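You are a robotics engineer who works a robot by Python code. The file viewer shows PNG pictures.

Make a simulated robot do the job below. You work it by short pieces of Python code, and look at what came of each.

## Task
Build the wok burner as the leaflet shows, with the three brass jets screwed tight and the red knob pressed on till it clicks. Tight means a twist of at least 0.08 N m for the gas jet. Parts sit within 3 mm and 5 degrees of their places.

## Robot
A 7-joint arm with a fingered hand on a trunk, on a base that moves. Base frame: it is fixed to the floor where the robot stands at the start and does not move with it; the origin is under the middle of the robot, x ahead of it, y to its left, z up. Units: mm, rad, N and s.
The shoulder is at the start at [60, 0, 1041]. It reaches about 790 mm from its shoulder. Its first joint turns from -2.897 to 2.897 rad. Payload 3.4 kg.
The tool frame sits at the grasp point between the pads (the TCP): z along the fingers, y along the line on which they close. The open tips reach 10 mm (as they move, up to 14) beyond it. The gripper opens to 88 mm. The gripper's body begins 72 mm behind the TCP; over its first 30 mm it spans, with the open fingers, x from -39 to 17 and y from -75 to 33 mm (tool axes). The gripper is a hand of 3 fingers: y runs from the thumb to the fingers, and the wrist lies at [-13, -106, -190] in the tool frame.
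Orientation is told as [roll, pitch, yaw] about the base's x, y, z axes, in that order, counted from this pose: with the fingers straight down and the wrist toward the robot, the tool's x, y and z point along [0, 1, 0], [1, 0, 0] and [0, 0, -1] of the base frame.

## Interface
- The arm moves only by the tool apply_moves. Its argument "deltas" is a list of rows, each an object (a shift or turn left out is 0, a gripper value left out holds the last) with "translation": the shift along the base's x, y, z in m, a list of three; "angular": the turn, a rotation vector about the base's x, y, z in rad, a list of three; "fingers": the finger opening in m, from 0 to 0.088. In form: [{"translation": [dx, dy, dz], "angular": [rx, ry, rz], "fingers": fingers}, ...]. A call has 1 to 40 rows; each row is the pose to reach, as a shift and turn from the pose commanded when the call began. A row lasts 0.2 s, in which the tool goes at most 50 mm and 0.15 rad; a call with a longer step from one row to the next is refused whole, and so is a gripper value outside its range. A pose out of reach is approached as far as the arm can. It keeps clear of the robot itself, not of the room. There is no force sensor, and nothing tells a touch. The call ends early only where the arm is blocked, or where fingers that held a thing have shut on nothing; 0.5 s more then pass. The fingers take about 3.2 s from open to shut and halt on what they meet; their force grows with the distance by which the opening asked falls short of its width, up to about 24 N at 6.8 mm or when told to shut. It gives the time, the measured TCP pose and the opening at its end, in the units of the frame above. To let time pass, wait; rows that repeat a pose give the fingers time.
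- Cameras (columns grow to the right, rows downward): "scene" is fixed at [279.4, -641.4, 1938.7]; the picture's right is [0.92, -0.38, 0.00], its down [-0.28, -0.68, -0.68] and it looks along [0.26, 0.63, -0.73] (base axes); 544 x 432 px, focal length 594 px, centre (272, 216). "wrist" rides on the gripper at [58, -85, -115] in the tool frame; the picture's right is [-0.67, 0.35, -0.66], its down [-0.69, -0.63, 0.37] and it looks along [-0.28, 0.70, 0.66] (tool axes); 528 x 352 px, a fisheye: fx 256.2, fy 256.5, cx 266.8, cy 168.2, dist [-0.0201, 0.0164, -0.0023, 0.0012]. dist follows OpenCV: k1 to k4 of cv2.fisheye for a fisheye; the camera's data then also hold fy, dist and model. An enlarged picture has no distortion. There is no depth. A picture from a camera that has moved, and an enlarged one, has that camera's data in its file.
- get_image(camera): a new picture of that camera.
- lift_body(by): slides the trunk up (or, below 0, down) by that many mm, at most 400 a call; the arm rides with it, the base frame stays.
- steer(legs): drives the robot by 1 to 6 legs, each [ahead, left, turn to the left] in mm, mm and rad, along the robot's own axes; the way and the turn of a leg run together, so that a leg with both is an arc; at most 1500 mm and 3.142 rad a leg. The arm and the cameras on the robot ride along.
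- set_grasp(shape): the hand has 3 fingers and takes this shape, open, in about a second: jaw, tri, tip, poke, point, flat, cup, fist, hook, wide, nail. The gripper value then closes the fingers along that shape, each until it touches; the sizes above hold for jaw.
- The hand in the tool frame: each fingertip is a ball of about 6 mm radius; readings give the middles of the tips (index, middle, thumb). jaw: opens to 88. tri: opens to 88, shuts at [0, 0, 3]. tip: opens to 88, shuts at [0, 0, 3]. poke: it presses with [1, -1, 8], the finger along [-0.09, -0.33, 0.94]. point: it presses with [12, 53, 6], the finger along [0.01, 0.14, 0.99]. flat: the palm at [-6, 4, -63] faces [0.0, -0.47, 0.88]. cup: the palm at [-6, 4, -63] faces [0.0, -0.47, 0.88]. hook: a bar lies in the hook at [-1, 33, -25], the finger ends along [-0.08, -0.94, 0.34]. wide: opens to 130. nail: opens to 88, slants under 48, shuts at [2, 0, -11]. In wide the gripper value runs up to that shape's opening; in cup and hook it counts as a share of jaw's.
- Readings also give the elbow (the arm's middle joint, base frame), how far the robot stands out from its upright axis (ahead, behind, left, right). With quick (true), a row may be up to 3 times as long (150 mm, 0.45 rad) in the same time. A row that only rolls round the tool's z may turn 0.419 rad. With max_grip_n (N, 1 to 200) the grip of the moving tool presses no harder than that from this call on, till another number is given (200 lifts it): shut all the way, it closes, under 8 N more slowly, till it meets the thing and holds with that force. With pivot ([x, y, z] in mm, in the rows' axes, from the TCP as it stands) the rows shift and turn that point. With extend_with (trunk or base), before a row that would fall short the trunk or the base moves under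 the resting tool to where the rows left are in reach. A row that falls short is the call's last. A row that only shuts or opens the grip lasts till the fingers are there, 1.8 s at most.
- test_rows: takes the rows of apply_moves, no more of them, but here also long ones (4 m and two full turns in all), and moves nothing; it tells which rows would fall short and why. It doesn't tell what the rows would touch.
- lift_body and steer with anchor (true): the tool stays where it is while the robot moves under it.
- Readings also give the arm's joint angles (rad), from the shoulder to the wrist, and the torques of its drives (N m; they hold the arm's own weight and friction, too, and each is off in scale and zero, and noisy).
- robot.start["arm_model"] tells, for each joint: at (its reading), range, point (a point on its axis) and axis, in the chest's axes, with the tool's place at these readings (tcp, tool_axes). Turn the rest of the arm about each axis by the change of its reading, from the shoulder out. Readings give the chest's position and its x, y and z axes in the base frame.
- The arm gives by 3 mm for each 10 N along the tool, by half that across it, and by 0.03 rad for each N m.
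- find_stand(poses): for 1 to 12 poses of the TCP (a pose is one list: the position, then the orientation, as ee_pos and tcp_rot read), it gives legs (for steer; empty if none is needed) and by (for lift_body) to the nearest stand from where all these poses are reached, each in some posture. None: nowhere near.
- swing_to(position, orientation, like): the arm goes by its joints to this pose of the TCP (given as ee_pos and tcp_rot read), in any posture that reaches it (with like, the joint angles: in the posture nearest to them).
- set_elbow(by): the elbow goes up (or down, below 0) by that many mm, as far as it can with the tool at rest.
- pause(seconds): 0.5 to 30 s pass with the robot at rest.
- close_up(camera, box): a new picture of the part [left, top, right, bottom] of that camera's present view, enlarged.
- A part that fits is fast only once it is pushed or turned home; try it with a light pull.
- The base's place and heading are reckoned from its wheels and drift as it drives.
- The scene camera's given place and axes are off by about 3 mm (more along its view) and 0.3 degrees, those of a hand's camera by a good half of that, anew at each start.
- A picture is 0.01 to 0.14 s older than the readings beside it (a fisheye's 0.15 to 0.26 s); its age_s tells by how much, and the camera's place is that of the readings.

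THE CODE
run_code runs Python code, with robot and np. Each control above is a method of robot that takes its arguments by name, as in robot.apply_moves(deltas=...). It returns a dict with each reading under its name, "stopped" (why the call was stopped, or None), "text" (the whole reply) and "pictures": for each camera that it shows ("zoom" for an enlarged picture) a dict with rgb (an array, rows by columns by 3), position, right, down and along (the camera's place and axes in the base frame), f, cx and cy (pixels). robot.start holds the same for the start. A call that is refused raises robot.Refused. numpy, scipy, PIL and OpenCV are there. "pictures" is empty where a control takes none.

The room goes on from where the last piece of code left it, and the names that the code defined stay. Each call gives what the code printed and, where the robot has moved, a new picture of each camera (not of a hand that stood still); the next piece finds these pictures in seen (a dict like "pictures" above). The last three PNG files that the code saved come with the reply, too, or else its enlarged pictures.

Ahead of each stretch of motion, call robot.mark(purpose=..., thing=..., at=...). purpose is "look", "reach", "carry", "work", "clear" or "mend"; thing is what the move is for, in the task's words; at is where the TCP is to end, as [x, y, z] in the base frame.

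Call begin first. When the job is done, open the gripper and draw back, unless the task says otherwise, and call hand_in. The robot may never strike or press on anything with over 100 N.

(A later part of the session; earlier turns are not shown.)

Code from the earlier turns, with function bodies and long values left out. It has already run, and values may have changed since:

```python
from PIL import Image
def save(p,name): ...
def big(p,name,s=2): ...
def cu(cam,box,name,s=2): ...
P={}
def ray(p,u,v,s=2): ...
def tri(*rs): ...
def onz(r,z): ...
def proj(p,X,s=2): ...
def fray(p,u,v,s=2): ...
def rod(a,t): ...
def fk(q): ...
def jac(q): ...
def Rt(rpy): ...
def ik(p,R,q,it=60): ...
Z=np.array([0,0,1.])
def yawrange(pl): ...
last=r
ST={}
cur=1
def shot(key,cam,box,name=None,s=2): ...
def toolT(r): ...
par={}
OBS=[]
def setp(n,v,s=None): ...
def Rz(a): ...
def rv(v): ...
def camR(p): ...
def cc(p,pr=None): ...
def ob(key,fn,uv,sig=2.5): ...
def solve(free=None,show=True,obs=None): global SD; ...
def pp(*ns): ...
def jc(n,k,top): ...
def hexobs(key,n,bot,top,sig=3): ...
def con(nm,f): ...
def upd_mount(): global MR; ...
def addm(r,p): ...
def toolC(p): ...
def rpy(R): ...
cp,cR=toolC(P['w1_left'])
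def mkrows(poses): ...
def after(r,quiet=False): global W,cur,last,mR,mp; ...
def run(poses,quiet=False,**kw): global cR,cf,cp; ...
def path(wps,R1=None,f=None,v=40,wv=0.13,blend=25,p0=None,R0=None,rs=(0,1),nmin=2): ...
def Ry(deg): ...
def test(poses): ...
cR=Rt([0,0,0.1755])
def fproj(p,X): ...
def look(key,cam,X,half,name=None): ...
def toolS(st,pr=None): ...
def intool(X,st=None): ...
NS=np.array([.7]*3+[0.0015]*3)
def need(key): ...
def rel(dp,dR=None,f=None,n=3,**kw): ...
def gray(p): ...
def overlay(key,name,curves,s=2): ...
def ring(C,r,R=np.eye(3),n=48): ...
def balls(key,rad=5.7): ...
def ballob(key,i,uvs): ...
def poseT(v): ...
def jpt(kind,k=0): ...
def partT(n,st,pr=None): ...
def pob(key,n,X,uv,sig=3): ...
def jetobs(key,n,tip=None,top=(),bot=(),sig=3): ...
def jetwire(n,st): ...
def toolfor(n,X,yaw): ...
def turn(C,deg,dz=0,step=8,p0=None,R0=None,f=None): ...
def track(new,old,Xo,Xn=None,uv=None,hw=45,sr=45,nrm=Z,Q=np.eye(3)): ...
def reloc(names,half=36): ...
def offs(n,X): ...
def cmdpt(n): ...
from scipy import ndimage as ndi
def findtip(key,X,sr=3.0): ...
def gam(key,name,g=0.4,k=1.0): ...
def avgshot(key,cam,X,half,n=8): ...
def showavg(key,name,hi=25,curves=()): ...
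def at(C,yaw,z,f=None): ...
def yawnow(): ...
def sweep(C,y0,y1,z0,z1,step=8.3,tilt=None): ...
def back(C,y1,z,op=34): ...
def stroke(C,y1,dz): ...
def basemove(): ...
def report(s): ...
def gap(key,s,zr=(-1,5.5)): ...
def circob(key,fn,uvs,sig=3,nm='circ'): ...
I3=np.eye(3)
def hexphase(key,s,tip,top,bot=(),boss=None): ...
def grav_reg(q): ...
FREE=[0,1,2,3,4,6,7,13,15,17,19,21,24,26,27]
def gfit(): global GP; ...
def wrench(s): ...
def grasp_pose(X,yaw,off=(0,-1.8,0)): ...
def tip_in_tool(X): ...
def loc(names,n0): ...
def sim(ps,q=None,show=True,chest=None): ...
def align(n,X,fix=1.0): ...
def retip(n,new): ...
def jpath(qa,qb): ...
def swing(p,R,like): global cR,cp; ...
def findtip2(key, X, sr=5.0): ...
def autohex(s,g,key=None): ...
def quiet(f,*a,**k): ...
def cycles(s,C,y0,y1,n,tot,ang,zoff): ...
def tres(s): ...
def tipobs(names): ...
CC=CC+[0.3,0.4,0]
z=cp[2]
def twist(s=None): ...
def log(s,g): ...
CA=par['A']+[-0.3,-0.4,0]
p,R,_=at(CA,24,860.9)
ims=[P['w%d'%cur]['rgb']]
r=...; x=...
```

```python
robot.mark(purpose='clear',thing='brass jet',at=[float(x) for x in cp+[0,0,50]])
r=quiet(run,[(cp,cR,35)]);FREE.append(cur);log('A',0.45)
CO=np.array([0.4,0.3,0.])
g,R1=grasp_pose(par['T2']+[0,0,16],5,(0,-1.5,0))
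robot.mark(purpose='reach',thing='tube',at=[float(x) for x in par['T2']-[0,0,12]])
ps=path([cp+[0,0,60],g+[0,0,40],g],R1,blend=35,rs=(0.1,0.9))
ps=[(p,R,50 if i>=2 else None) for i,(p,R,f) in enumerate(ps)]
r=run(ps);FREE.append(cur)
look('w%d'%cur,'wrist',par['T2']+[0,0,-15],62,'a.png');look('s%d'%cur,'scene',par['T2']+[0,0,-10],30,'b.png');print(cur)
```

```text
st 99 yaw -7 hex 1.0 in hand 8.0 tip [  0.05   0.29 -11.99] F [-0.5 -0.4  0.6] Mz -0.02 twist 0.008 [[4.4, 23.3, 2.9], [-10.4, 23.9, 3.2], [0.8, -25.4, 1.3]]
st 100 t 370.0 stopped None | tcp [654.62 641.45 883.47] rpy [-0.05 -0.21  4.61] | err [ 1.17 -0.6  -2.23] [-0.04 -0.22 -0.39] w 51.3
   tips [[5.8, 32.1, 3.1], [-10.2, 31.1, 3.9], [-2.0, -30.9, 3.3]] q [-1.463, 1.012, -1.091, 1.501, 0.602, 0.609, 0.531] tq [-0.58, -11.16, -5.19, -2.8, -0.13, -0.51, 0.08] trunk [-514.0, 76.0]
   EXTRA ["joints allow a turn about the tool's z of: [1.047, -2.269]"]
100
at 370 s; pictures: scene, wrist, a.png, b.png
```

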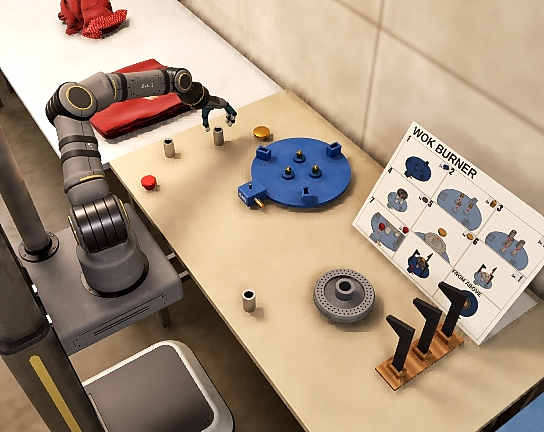

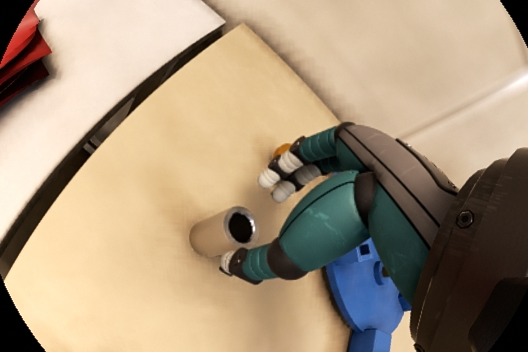

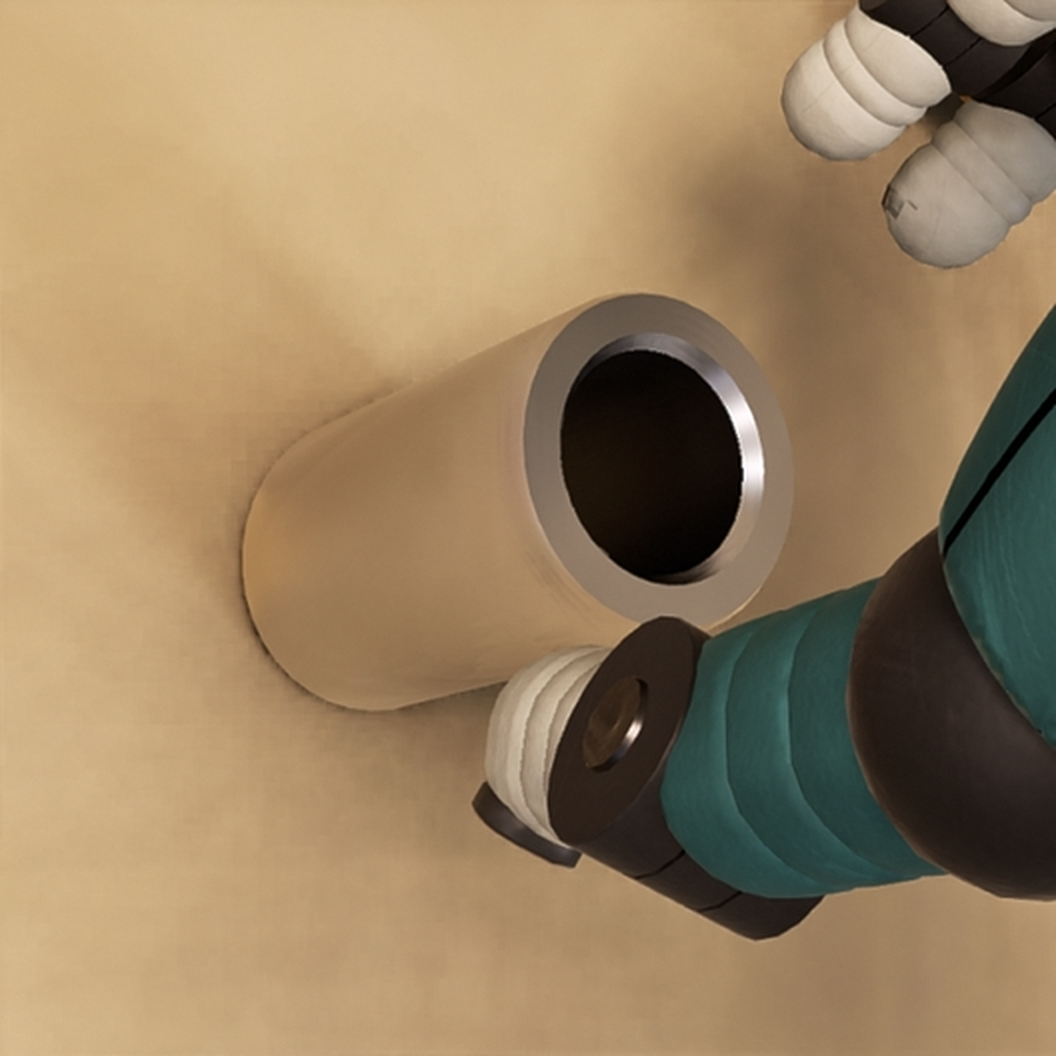

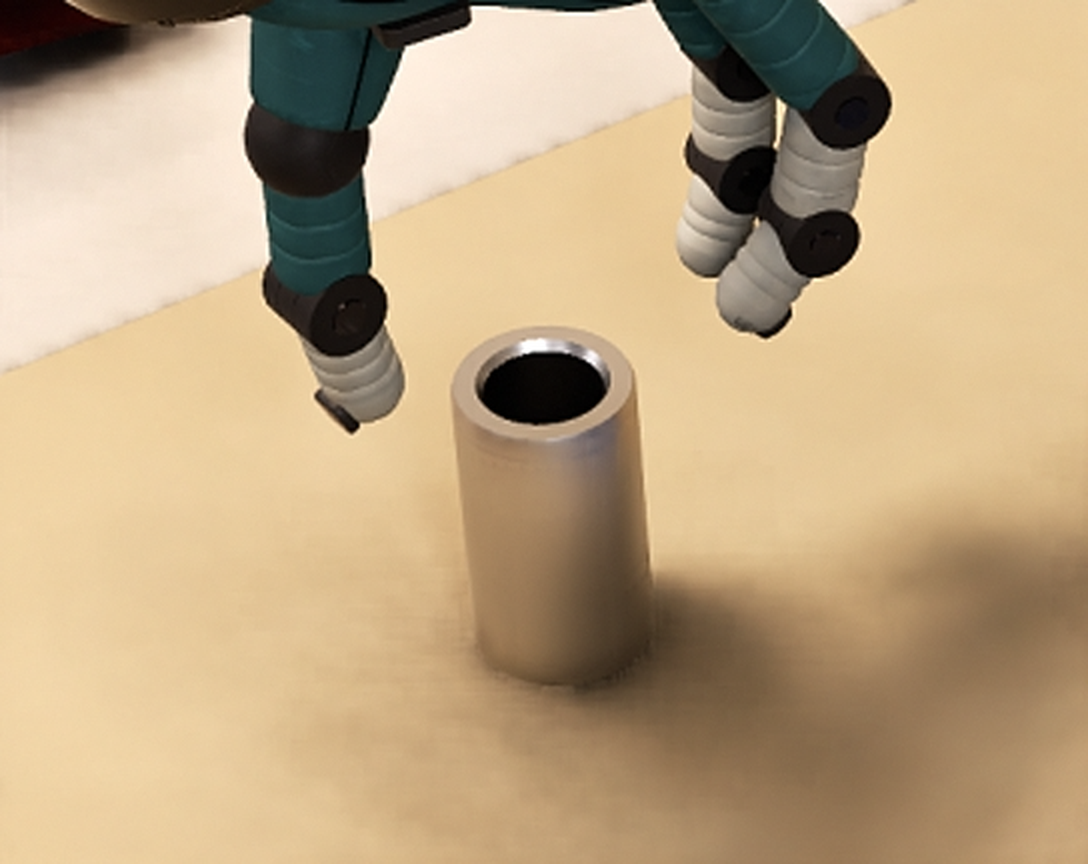

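```python
setp('tube',[13.6,10.4,9.2,1.2,14.2],1.5)
def tubefn(n,which,st):
    def f(pr):
        if len(pr[n])==3: t,R=pr[n]-[0,0,pr['tube_h'][0]],I3
        else: t,R=partT(n,st,pr)
        d=pr['tube'];H=pr['tube_h'][0]
        h,rad={'out':(H,d[0]),'in':(H,d[1]),'bore':(H-d[3],d[2]),'bot':(0.6,d[4])}[which]
        return t+R[:,2]*h,R,rad
    return f
def sideob(key,fn,uvs,sig=0.2,nm='side'):
    need(key)
    def f(pr,c):
        C,R,rad=fn(pr);out=[]
        for uv in uvs:
            o,d=ray(c,*uv);nn=np.cross(d,R[:,2]);out.append(abs((C-o)@nn)/np.linalg.norm(nn)-rad)
        return np.array(out)/sig
    OBS.append((key,nm,f))
def tubeobs(key,n,side=None,**k):
    st=P[key]['st']
    for wch,uvs in k.items(): circob(key,tubefn(n,wch.strip('_'),st),uvs,2.5,n+wch)
    if side: sideob(key,tubefn(n,'bot',st),side,0.2 if P[key]['cam']=='wrist' else 0.3,n+'side')
tubeobs('w100','T2',out=[(640,294),(560,332),(523,440),(540,528),(600,603),(760,585),(793,480),(775,395),(720,322)],in_=[(648,333),(560,440),(765,470),(675,585),(600,549),(728,372)],bore=[(643,350),(743,470),(712,387),(665,576),(725,540)],bot=[(243,565),(258,490),(262,640),(310,690),(375,711)],side=[(450,368)])
tubeobs('s100','T2',out=[(543,326),(452,383),(635,381),(545,439)],in_=[(475,382),(611,380),(543,338),(545,424)],side=[(463,520),(473,630),(643,480),(653,620)],bot=[(565,686)])
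ballob('s100',0,[(676,243),(685,267),(708,277)]);ballob('s100',1,[(715,298),(724,322),(745,333)])
tubeobs('w31_t3','T3',out=[(620,136),(500,175),(390,286),(332,470),(360,610),(430,690),(530,722),(680,678),(790,535),(830,370),(795,232)],in_=[(625,199),(480,268),(405,455),(440,585),(555,641),(700,565),(777,380),(745,258)],bore=[(620,223),(748,380),(715,275),(690,535),(555,612)],bot=[(86,480),(120,345),(200,255),(120,590)])
solve();pp('tube','tube_h','T2','T3','n100');print(intool(par['T2']))
```

```text
rms 0.5 bad []
tube [14.012, 10.596, 9.458, 1.623, 14.421] +- [0.051, 0.05, 0.085, 0.227, 0.092]
tube_h [50.078] +- [0.253]
T2 [653.938, 640.604, 869.73] +- [0.236, 0.394, 0.324]
T3 [526.042, 78.217, 869.635] +- [0.311, 0.352, 0.353]
n100 [0.877, 0.794, 0.722, 0.0, -0.0, 0.001] +- [0.364, 0.427, 0.385, 0.001, 0.001, 0.001]
[-1.6  -1.82 14.46]
at 370 s; pictures: none, as the robot has not moved
```

```python
def darkpts(key,X,rad=9.46,thr=45):
    p=P[key];need(key);c=cc(p);u=proj(c,X,1);g=p['rgb'].astype(float).max(2)
    lab,n=ndi.label(ndi.binary_opening(ndi.gaussian_filter(g,0.7)<thr,iterations=2));m=lab==lab[int(u[1]),int(u[0])]
    yy,xx=np.nonzero(ndi.binary_fill_holes(m));return 2*np.array([xx.mean()+.5,yy.mean()+.5])
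def tube_in_tool(n):
    k='w%d'%cur;look(k,'wrist',par[n]-[0,0,18],66);uv=darkpts(k,par[n])
    return intool(onz(ray(cc(P[k]),*uv),par[n][2]-1.6)+[0,0,1.6])
TG=np.array([-1.8,0,-12])
d=toolS(cur)[1]@(intool(par['T2'])-TG)
r=run(path([cp+d*[1,1,0.35],cp+d],nmin=5,blend=6));FREE.append(cur)
x=tube_in_tool('T2');print(x)
if abs(x-TG).max()<2.2:
    r=run([(cp,cR,0)],max_grip_n=7.5)
look('w%d'%cur,'wrist',mp-[0,0,6],66,'a.png');look('s%d'%cur,'scene',mp-[0,0,6],28,'b.png');print(cur)
```

```text
st 101 t 371.4 stopped None | tcp [651.73 642.09 858.2 ] rpy [ 0.09 -0.26  4.76] | err [ 0.   -0.01 -1.03] [ 0.11 -0.25 -0.24] w 51.3
   tips [[5.8, 32.1, 3.1], [-10.2, 31.1, 3.9], [-2.0, -30.9, 3.3]] q [-1.459, 1.045, -1.054, 1.522, 0.618, 0.557, 0.543] tq [-0.13, -10.22, -5.24, -2.61, -0.11, -0.53, 0.03] trunk [-514.0, 76.0]
   EXTRA ["joints allow a turn about the tool's z of: [1.047, -2.269]"]
[ -0.97   0.55 -11.53]
st 102 t 373.5 stopped None | tcp [651.91 642.1  858.36] rpy [ 0.09 -0.3   4.77] | err [ 0.19  0.   -0.87] [ 0.11 -0.29 -0.23] w 22.4
   tips [[5.0, 16.6, 3.9], [-10.8, 15.7, 3.1], [0.6, -19.4, 1.8]] q [-1.459, 1.047, -1.054, 1.522, 0.618, 0.555, 0.543] tq [-0.47, -10.83, -5.23, -2.78, -0.12, -0.27, 0.03] trunk [-514.0, 76.0]
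   EXTRA ["joints allow a turn about the tool's z of: [1.047, -2.269]"]
102
at 373 s; pictures: scene, wrist, a.png, b.png
```

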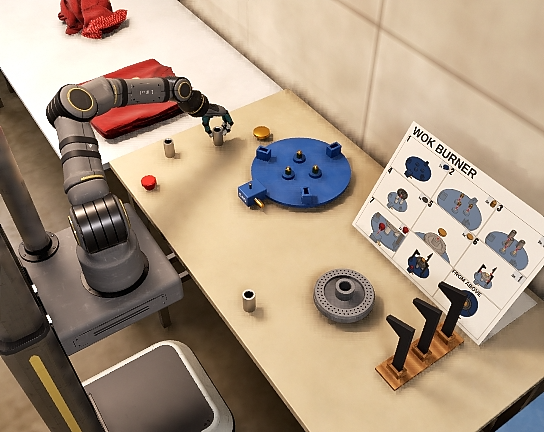

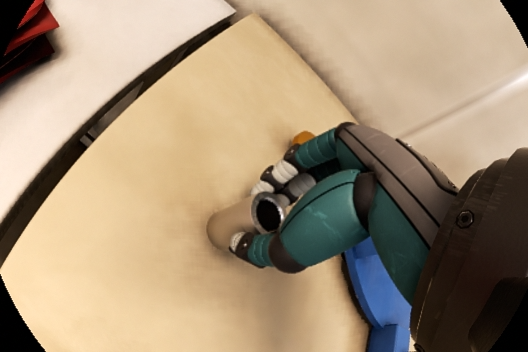

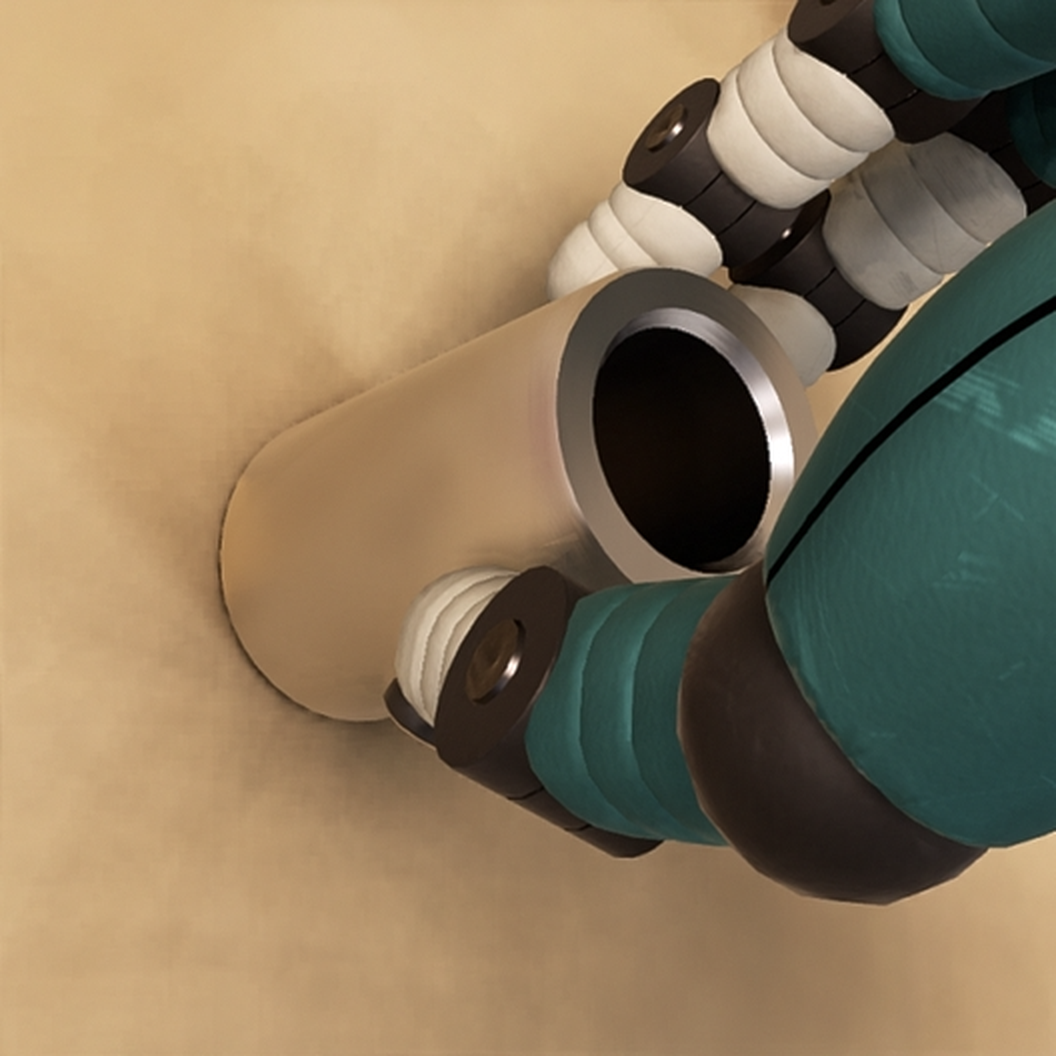

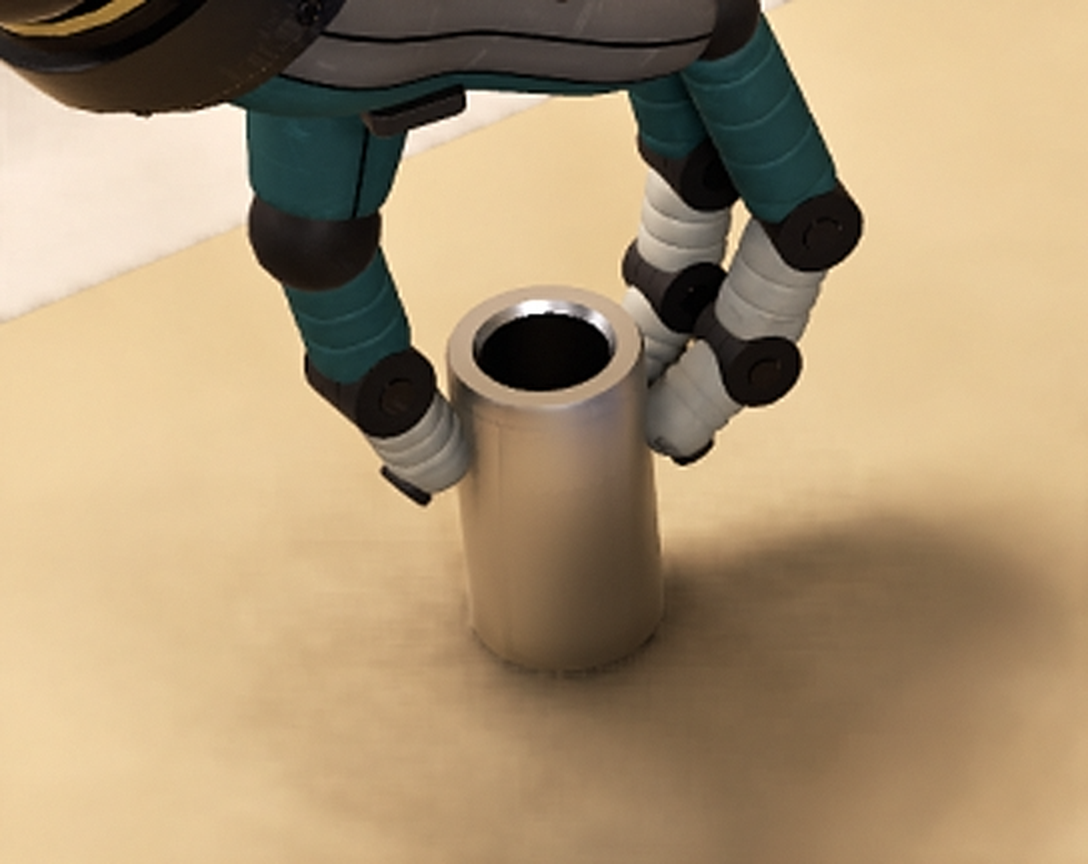

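```python
setp('h_t2',[0,-1.5,-38.5,0,0,0],[5,5,1.0,0.2,0.2,1])
g,R1=toolfor('h_t2',par['JA']+[0,0,7],0);g=g-CO
robot.mark(purpose='carry',thing='tube',at=[float(x) for x in g-[0,0,29]])
r=run(path([cp+[0,0,85],g+[0,0,28],g],R1,blend=35,rs=(0.15,0.92)));FREE.append(cur)
look('w%d'%cur,'wrist',mp-[0,0,20],72,'a.png');look('s%d'%cur,'scene',mp-[0,0,25],32,'b.png');print(cur)
print(fproj(W,[par[n] for n in ('JA','JB','SP','S1f')]))
```

```text
st 103 t 376.2 stopped None | tcp [825.34 465.03 918.95] rpy [-0.1   0.24  0.22] | err [-1.21  0.24  1.63] [-0.1   0.24  0.22] w 24.9
   tips [[4.2, 17.7, 3.3], [-10.0, 15.8, 2.6], [0.6, -19.4, 1.8]] q [-0.799, 0.92, -0.911, 1.3, 0.674, 0.618, 0.075] tq [-0.23, -11.88, -4.63, -3.87, -0.01, -0.73, 0.04] trunk [-514.0, 76.0]
   EXTRA ["joints allow a turn about the tool's z of: [0.873, -1.396]"]
103
[[218.65 231.86]
 [234.95 326.62]
 [198.77 469.81]
 [117.96 302.59]]
at 376 s; pictures: scene, wrist, a.png, b.png
```

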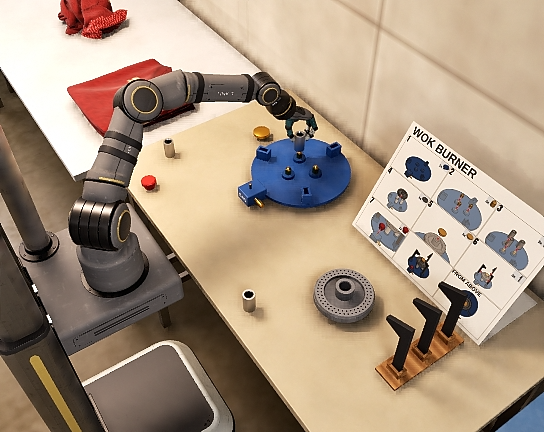

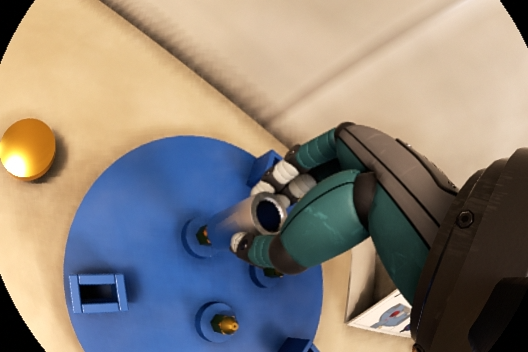

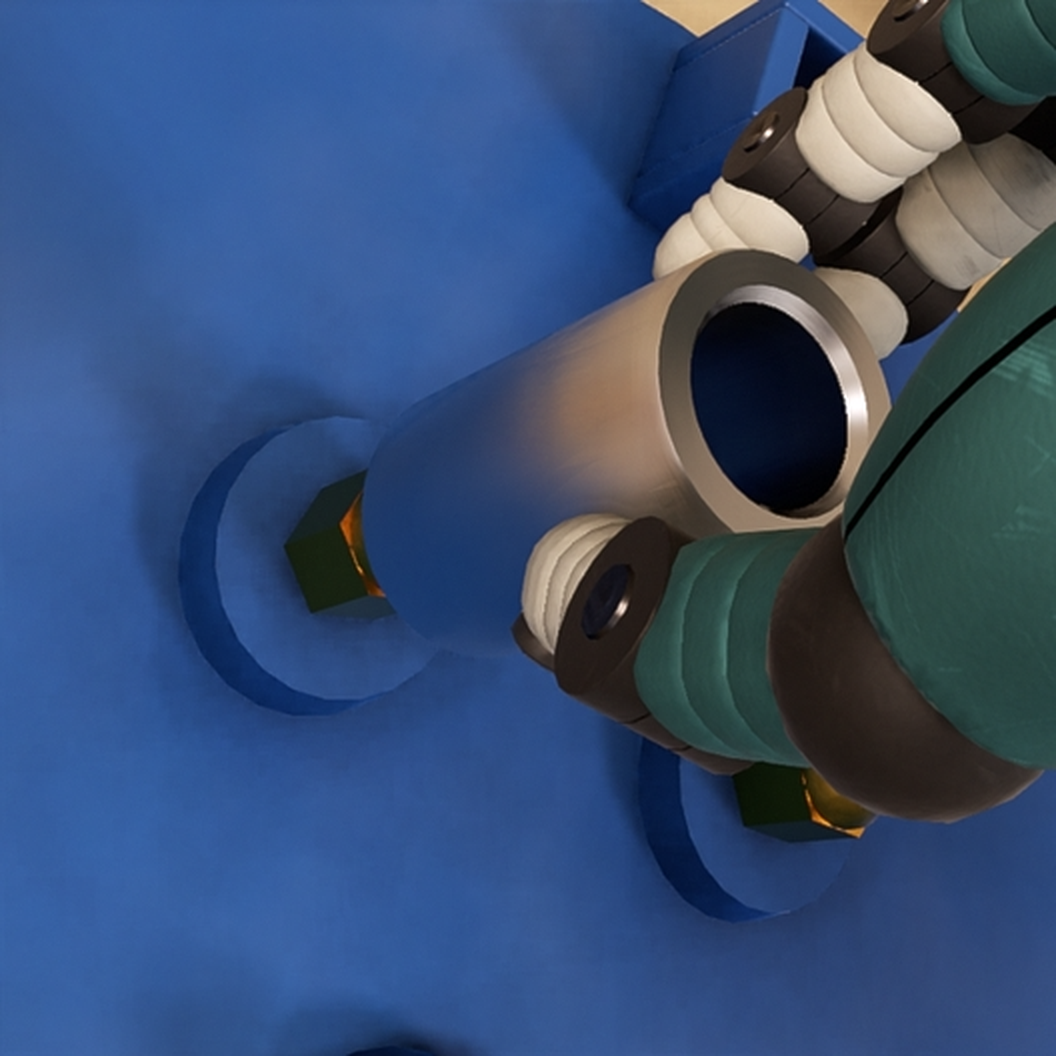

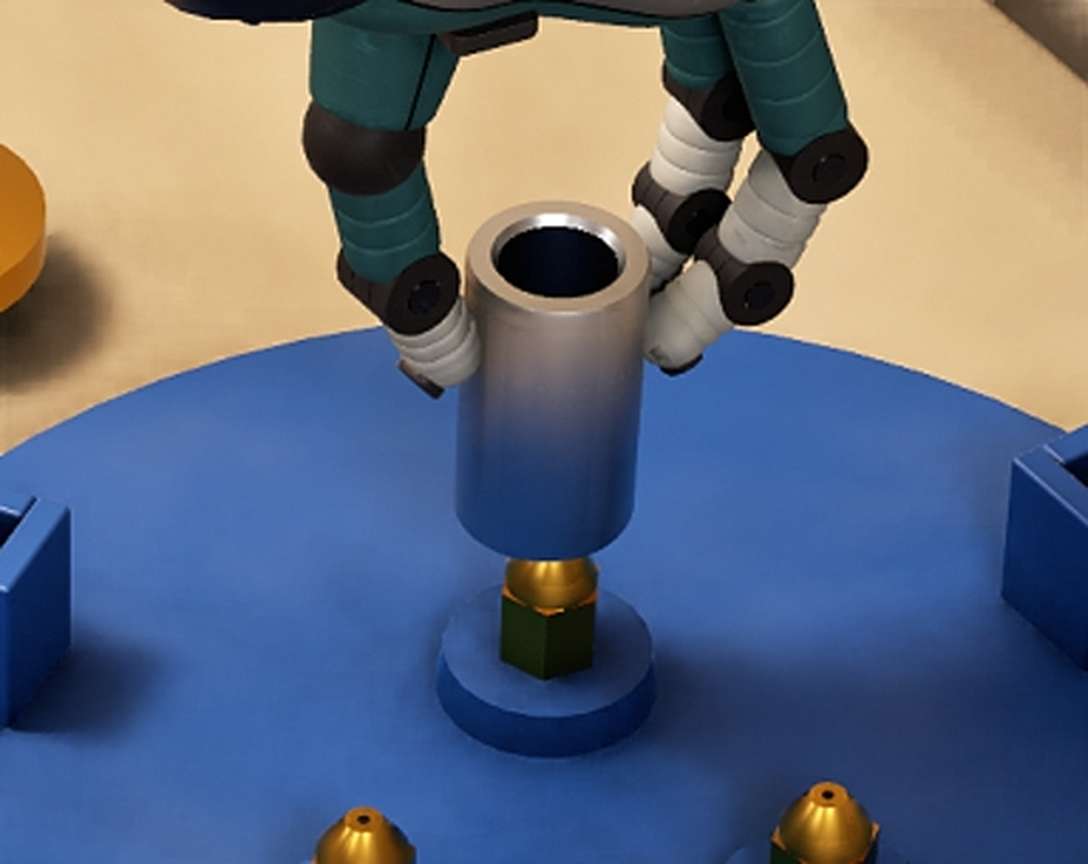

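```python
n0=len(OBS)
def bossob(key,s,uvs): circob(key,lambda pr:(pr[s]-[0,0,10],I3,16.93),uvs,2.5,'boss'+s)
tipobs(['JB'])
bossob('w103','A',[(335,416),(270,438),(230,492),(215,560),(228,622),(265,672),(330,699),(390,689)])
bossob('w103','C',[(680,800),(696,857),(735,900),(780,912)])
tubeobs('w103','h_t2',out=[(745,250),(690,276),(659,365),(675,452),(722,521),(850,310),(883,380)],in_=[(752,284),(691,375),(868,420),(795,518),(830,322)],bore=[(750,302),(847,420),(812,338),(785,512)],bot=[(362,520),(368,560),(387,598),(367,472)],side=[(600,309),(500,361)])
tubeobs('s103','h_t2',out=[(558,200),(468,255),(648,259),(557,312)],in_=[(490,255),(627,257),(558,212),(558,297)],side=[(459,410),(456,490),(641,380),(634,490)],bot=[(545,561),(500,551),(590,552)])
loc(['h_t2','n103'],n0);pp('h_t2','n103');e=offs('h_t2',par['A']-[0,0,10])
def tubewire(n,st): return [ring(*(lambda C,R,r:(C,r,R))(*tubefn(n,w_,st)(par))) for w_ in ('out','bore','bot')]
overlay('w103','a.png',tubewire('h_t2',cur))
look('w103_s1','wrist',[742,511,871],45);look('w103_cap','wrist',par['CAP'],42,'b.png')
```

```text
JB [559.3 605.1] 2.1
rms 0.45 bad []
h_t2 [-0.123, -2.188, -38.902, -0.01, 0.016, 0.0] +- [0.213, 0.189, 0.241, 0.004, 0.004, 1.0]
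n103 [-0.209, 0.54, 0.74, -0.0, -0.0, -0.0] +- [0.267, 0.29, 0.277, 0.001, 0.001, 0.001]
h_t2 offset [-2.08 -0.33 31.34] lean [1.17 0.71]
at 376 s; pictures: a.png, b.png
```

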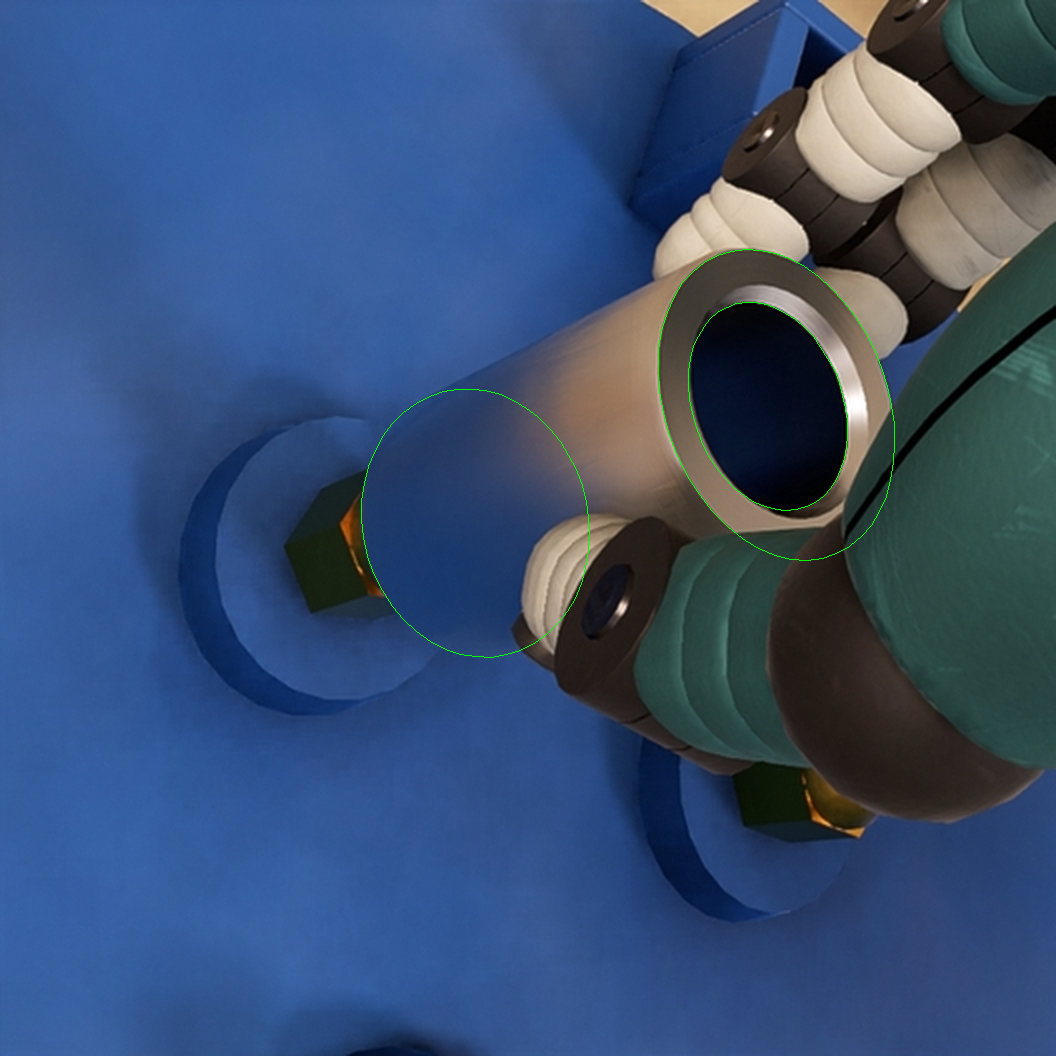

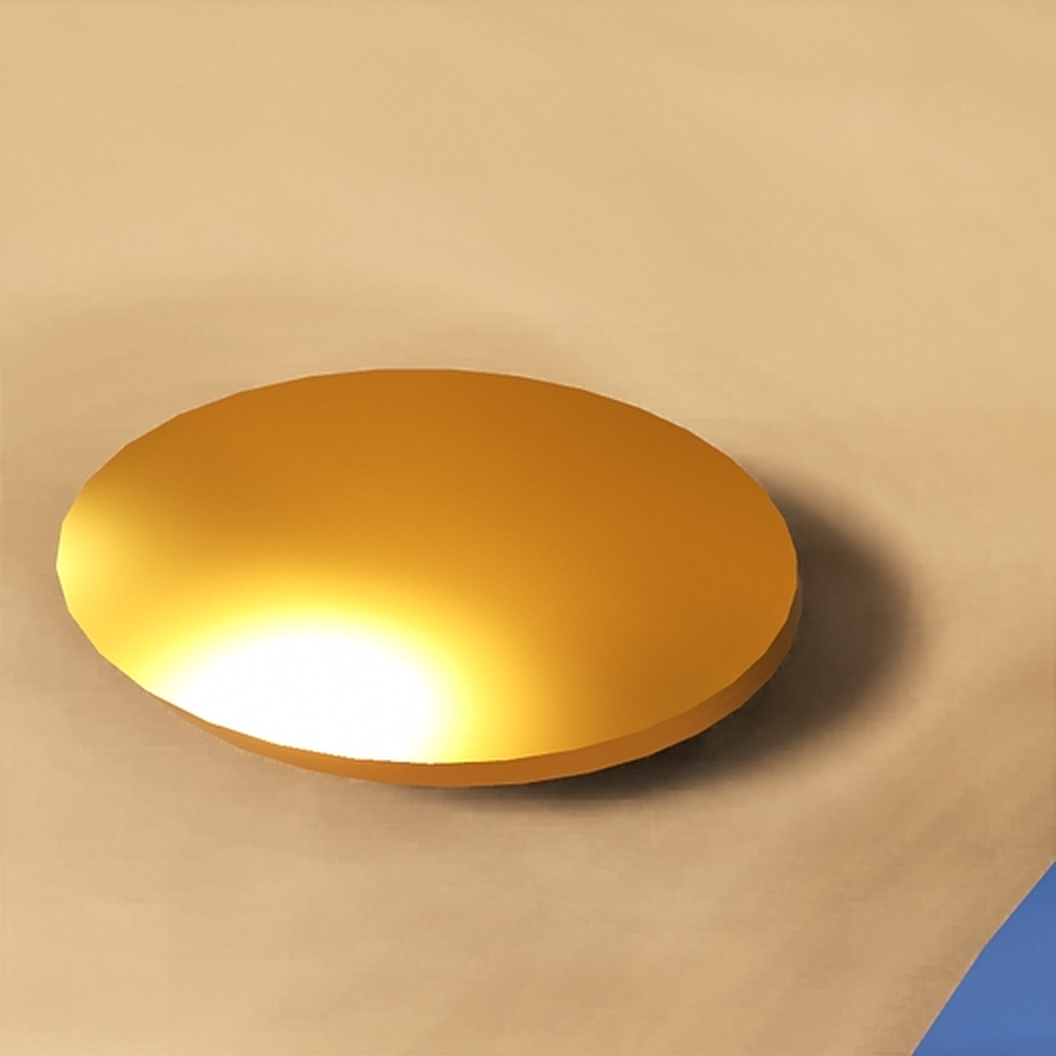

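```python
def settube(n,s):
    X=par[s]-[0,0,10]
    g,R1=align(n,X+[0,0,10])
    r=run(path([cp+(g-cp)*[1,1,0.35],g],R1,nmin=6,blend=4,rs=(0,0.4)));gfit();w=wrench(cur);need_st();e=offs(n,X)
    if w[2]>-3.5 and not r['stopped']:
        r=run(path([cp+[0,0,-11.2]],nmin=4));wrench(cur);need_st();offs(n,X)
    look('w%d'%cur,'wrist',mp-[0,0,15],70,'a.png');look('s%d'%cur,'scene',mp-[0,0,15],32,'b.png')
    overlay('s%d'%cur,'b.png',[ring(X+[0,0,50],14),ring(X+[0,0,0.6],14.45)])
def need_st():
    if 'n%d'%cur not in par: setp('n%d'%cur,np.zeros(6),NS)
settube('h_t2','A')
```

```text
st 104 t 377.8 stopped None | tcp [828.64 464.56 895.1 ] rpy [ 0.71 -1.14  0.16] | err [ 0.8  -0.08 -0.89] [0.   0.03 0.16] w 24.9
   tips [[4.2, 17.7, 3.3], [-10.0, 15.8, 2.6], [0.6, -19.4, 1.8]] q [-0.787, 0.935, -0.866, 1.344, 0.702, 0.522, 0.052] tq [-0.04, -11.94, -4.5, -3.87, 0.02, -0.77, -0.01] trunk [-514.0, 76.0]
   EXTRA ["joints allow a turn about the tool's z of: [1.047, -1.396]"]
res [0.226, 0.345, 0.136, 0.171, 0.041, 0.076, 0.029]
st 104 hand applies F [ 0.8 -0.3  0.2] M [0.017, -0.016, 0.046] +- [1.12 0.44 0.87 0.08]
h_t2 offset [ 2.33 -0.77  6.72] lean [-0.19 -0.11]
st 105 t 378.8 stopped None | tcp [829.22 465.33 886.61] rpy [ 0.7  -1.14  0.15] | err [1.38 0.69 1.81] [-0.01  0.04  0.15] w 24.6
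   tips [[4.2, 17.7, 3.3], [-10.0, 15.8, 2.6], [0.6, -19.4, 1.8]] q [-0.792, 0.965, -0.88, 1.344, 0.752, 0.511, 0.024] tq [0.09, -9.84, -3.34, -3.26, 0.03, -0.46, 0.05] trunk [-514.0, 76.0]
   EXTRA ["joints allow a turn about the tool's z of: [1.047, -1.396]"]
st 105 hand applies F [ 2.5  0.8 -4.1] M [-0.004, 0.019, -0.019] +- [1.13 0.44 0.88 0.08]
h_t2 offset [ 2.92 -0.01 -1.77] lean [-0.19 -0.1 ]
at 379 s; pictures: scene, wrist, a.png, b.png
```

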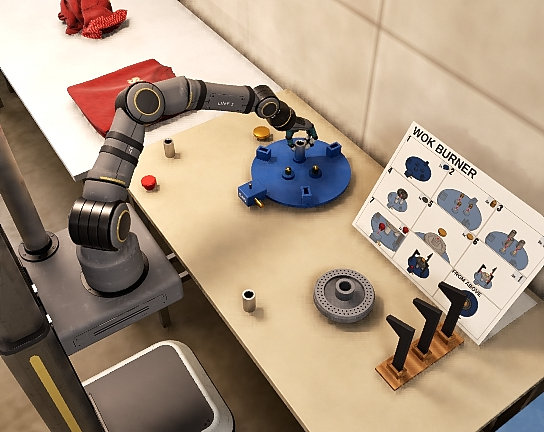

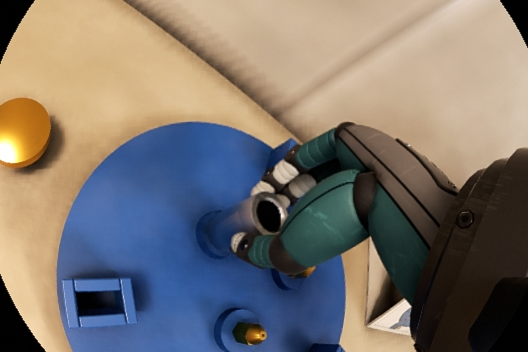

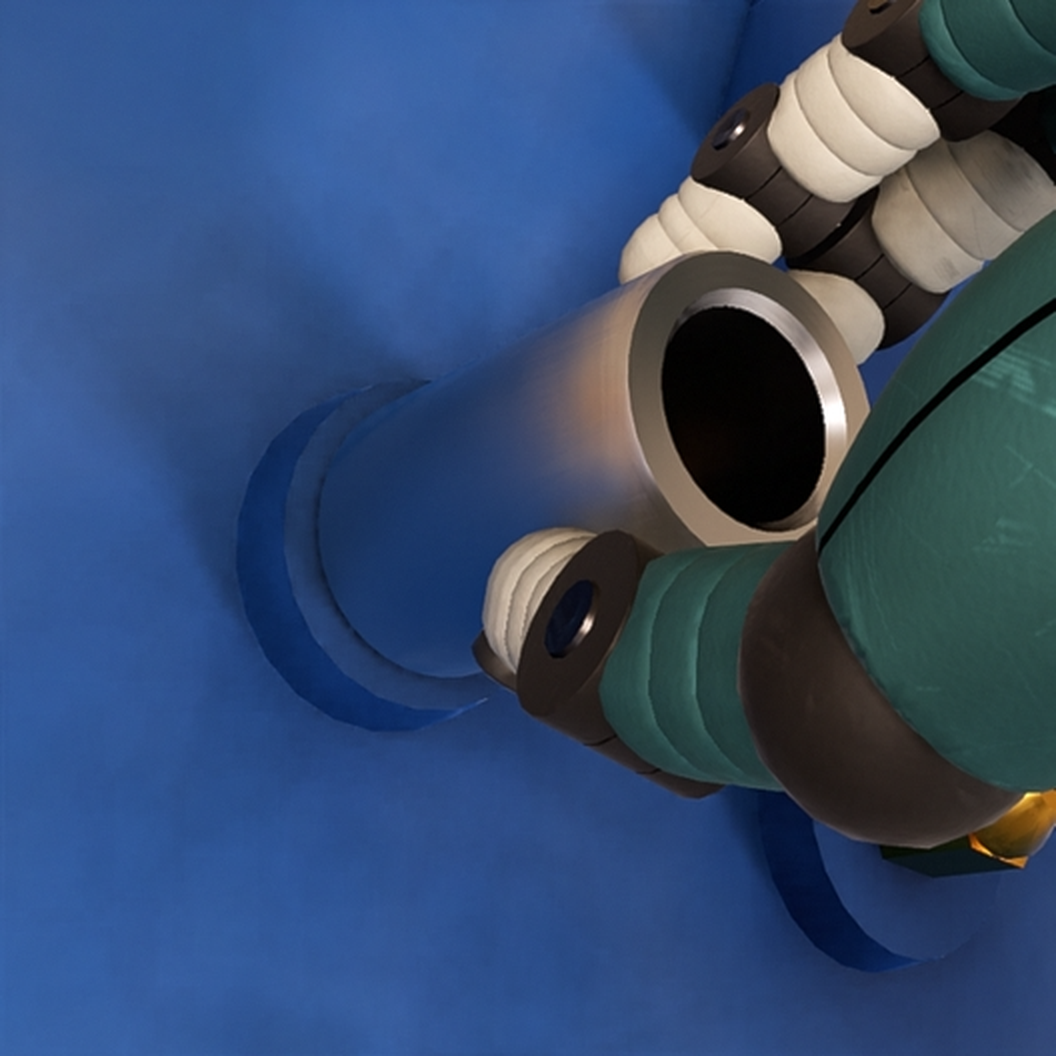

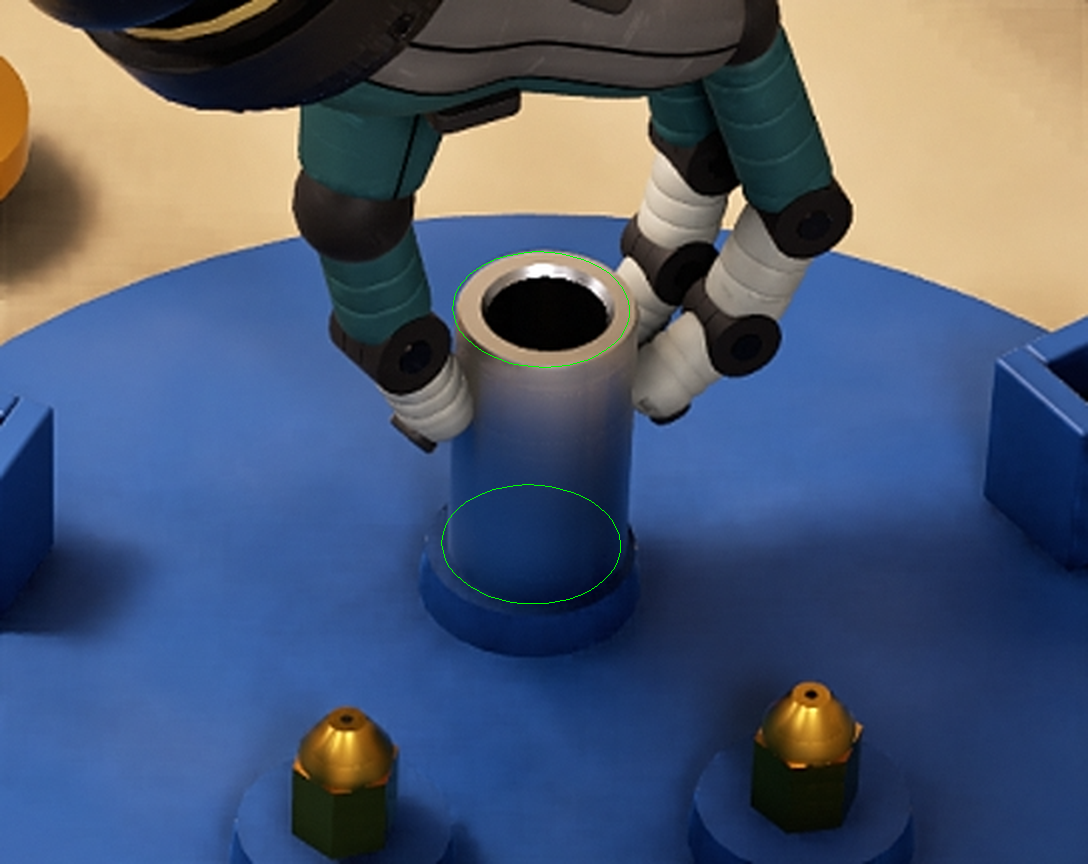

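```python
def tubetop(s):
    X=par[s]+[0,0,40];k='s%d_t%s'%(cur,s);look(k,'scene',X,30);uv=darkpts(k,X,thr=60)
    return onz(ray(cc(P[k]),*uv),X[2]-DZ)[:2]-X[:2]
uv=darkpts('s100',par['T2'],thr=60);DZ=par['T2'][2]-tri(ray(cc(P['s100']),*uv),(par['T2'],Z))[0][2];print(DZ,tubetop('A'))
p=cp+[-1.6,0,1.0]
r=run([(p,cR,None),(p,cR,None),(p,cR,50)]);FREE.append(cur);print('tube A off',tubetop('A'))
g,R1=grasp_pose(par['T1']+[0,0,16],10,(0,-1.8,0))
robot.mark(purpose='reach',thing='tube',at=[float(x) for x in par['T1']-[0,0,12]])
ps=path([cp+[0,0,48],g+[0,0,50],g],R1,blend=24,rs=(0.1,0.9));test(ps)
r=run(ps);FREE.append(cur)
x=tube_in_tool('T1');print(x,'tube A off',tubetop('A'));big(P['w%d'%cur],'a.png')
```

```text
1.1448048332058534 [ 0.87 -0.26]
st 106 t 380.7 stopped None | tcp [826.55 465.53 886.8 ] rpy [ 0.64 -1.09  0.16] | err [0.31 0.89 1.  ] [-0.07  0.08  0.16] w 48.3
   tips [[5.0, 29.7, 3.0], [-8.7, 29.9, 3.1], [0.9, -31.8, 1.5]] q [-0.799, 0.96, -0.878, 1.356, 0.75, 0.506, 0.023] tq [-0.25, -11.72, -4.51, -3.68, -0.03, -0.5, 0.04] trunk [-514.0, 76.0]
   EXTRA ["joints allow a turn about the tool's z of: [1.047, -1.571]"]
tube A off [-0.16 -0.05]
every row is in reach
fingertips at the last pose, as now bent (base frame): [[538.0, 658.0, 883.0], [540.0, 644.0, 883.0], [477.0, 642.0, 884.0]]
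st 107 t 385.2 stopped None | tcp [509.16 647.84 884.71] rpy [-0.03  0.01  9.85] | err [ 0.18  0.52 -0.91] [-0.03  0.   -0.15] w 48.5
   tips [[5.0, 29.7, 3.0], [-8.7, 29.9, 3.1], [0.9, -31.8, 1.5]] q [-1.799, 0.646, -0.916, 1.878, -0.129, 0.504, 1.185] tq [-0.01, -8.56, -3.26, -3.86, -0.23, -0.19, 0.0] trunk [-514.0, 76.0]
   EXTRA ["joints allow a turn about the tool's z of: [1.92, -0.698]"]
[-2.6   0.43 15.09] tube A off [-0.17 -0.03]
at 385 s; pictures: scene, wrist, a.png
```

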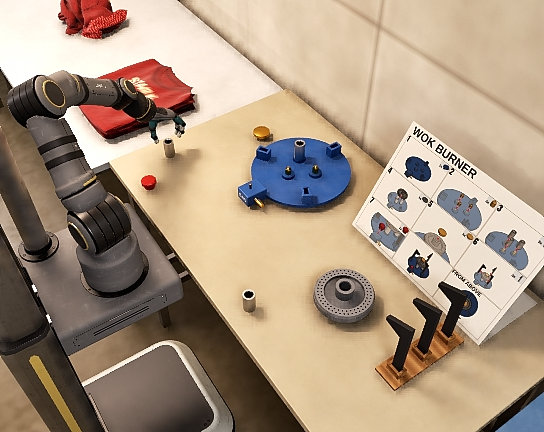

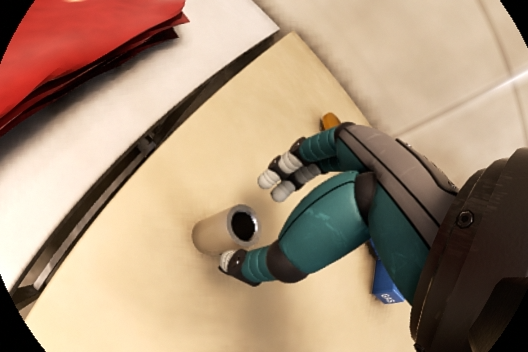

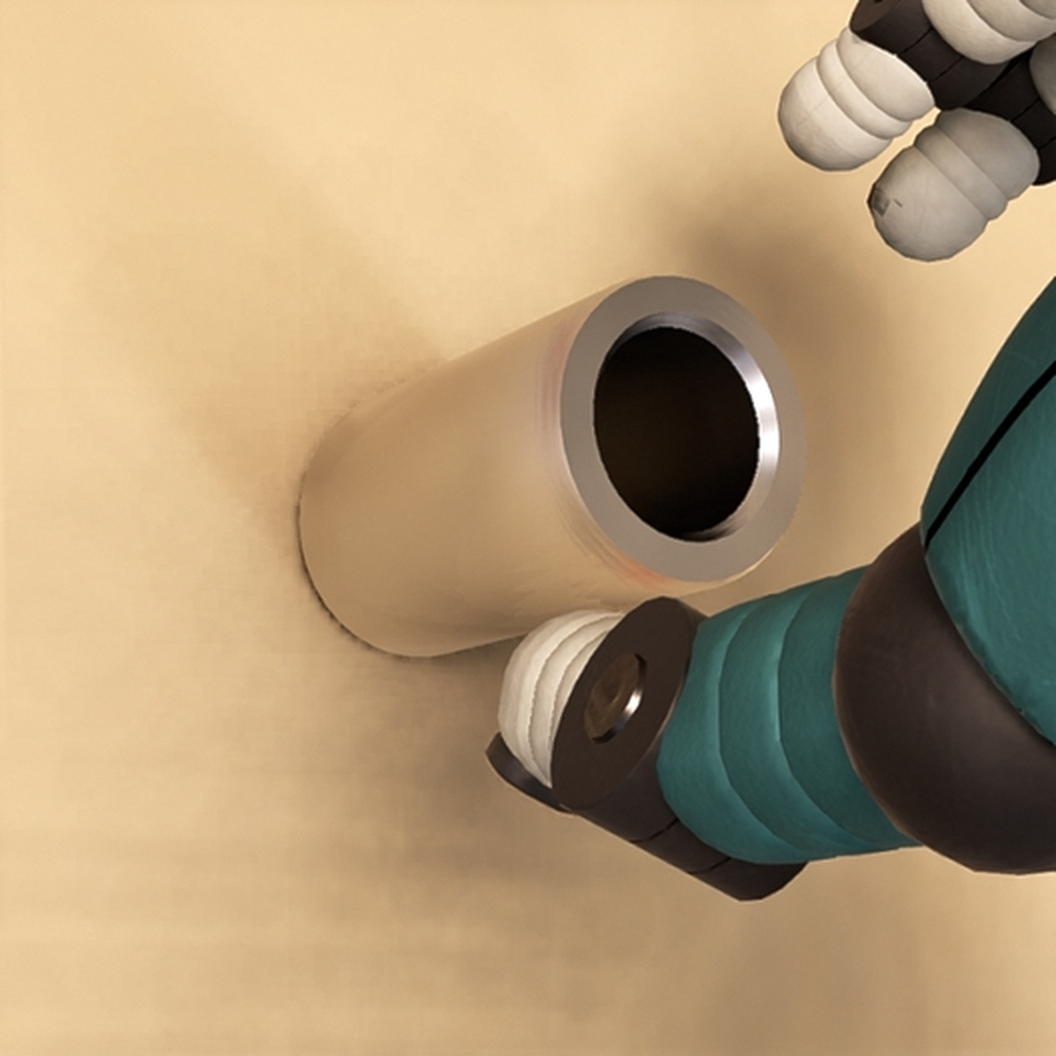

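```python
def picktube(n,x):
    d=toolS(cur)[1]@(x-TG)
    r=run(path([cp+d*[1,1,0.35],cp+d],nmin=5,blend=6));FREE.append(cur)
    x=tube_in_tool(n);print(x)
    assert abs(x-TG).max()<2.6
    r=run([(cp,cR,0)],max_grip_n=7.5)
    assert 19<r['gripper_width']<31
    return (toolC(ST[cur]['W'])[0][2]+toolC(ST[cur-1]['W'])[0][2])/2-par['zt'][0]
h=picktube('T1',x)
setp('h_t1',[0,-2,-h,0,0,0],[5,5,1.0,0.2,0.2,1])
g,R1=toolfor('h_t1',par['C']+[0,0,19],0);g=g-CO
robot.mark(purpose='carry',thing='tube',at=[float(x) for x in g-[0,0,29]])
r=run(path([cp+[0,0,92],g+[0,0,38],g],R1,blend=30,rs=(0.15,0.92)));FREE.append(cur)
look('w%d'%cur,'wrist',mp-[0,0,20],72,'a.png');look('s%d'%cur,'scene',mp-[0,0,25],32,'b.png');print(cur)
print(fproj(W,[par[n] for n in ('JA','JB','SP','S1f')]))
```

```text
st 108 t 386.6 stopped None | tcp [509.35 647.75 856.42] rpy [-0.04 -0.06  9.92] | err [-0.2   1.16 -2.11] [-0.03 -0.06 -0.08] w 48.5
   tips [[5.0, 29.7, 3.0], [-8.7, 29.9, 3.1], [0.9, -31.8, 1.5]] q [-1.775, 0.712, -0.88, 1.888, -0.105, 0.442, 1.21] tq [-0.05, -8.17, -3.47, -3.22, -0.17, -0.3, 0.07] trunk [-514.0, 76.0]
   EXTRA ["joints allow a turn about the tool's z of: [2.269, -0.698]"]
[ -0.58  -1.39 -13.2 ]
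st 109 t 388.7 stopped None | tcp [509.46 647.74 856.24] rpy [-0.03 -0.07  9.9 ] | err [-0.09  1.15 -2.29] [-0.02 -0.07 -0.1 ] w 23.2
   tips [[4.8, 16.1, 3.1], [-9.1, 15.8, 3.6], [-0.2, -20.4, 2.0]] q [-1.775, 0.712, -0.88, 1.888, -0.105, 0.442, 1.21] tq [-0.38, -8.29, -3.59, -3.19, -0.19, -0.21, 0.04] trunk [-514.0, 76.0]
   EXTRA ["joints allow a turn about the tool's z of: [2.269, -0.698]"]
st 110 t 392.8 stopped None | tcp [839.33 395.01 915.07] rpy [-0.35 -0.22  0.  ] | err [-1.34  0.93 -0.15] [-0.35 -0.22  0.  ] w 21.1
   tips [[6.9, 16.6, 2.7], [-9.1, 15.8, 3.6], [0.8, -19.5, 1.5]] q [-0.45, 0.733, -0.503, 1.388, 0.265, 0.469, 0.145] tq [-0.33, -12.51, -2.62, -4.92, -0.06, -0.64, 0.04] trunk [-514.0, 76.0]
   EXTRA ["joints allow a turn about the tool's z of: [1.047, -1.396]"]
110
[[135.92 177.92]
 [145.09 292.83]
 [ 94.46 465.61]
 [ 12.05 238.8 ]]
at 393 s; pictures: scene, wrist, a.png, b.png
```

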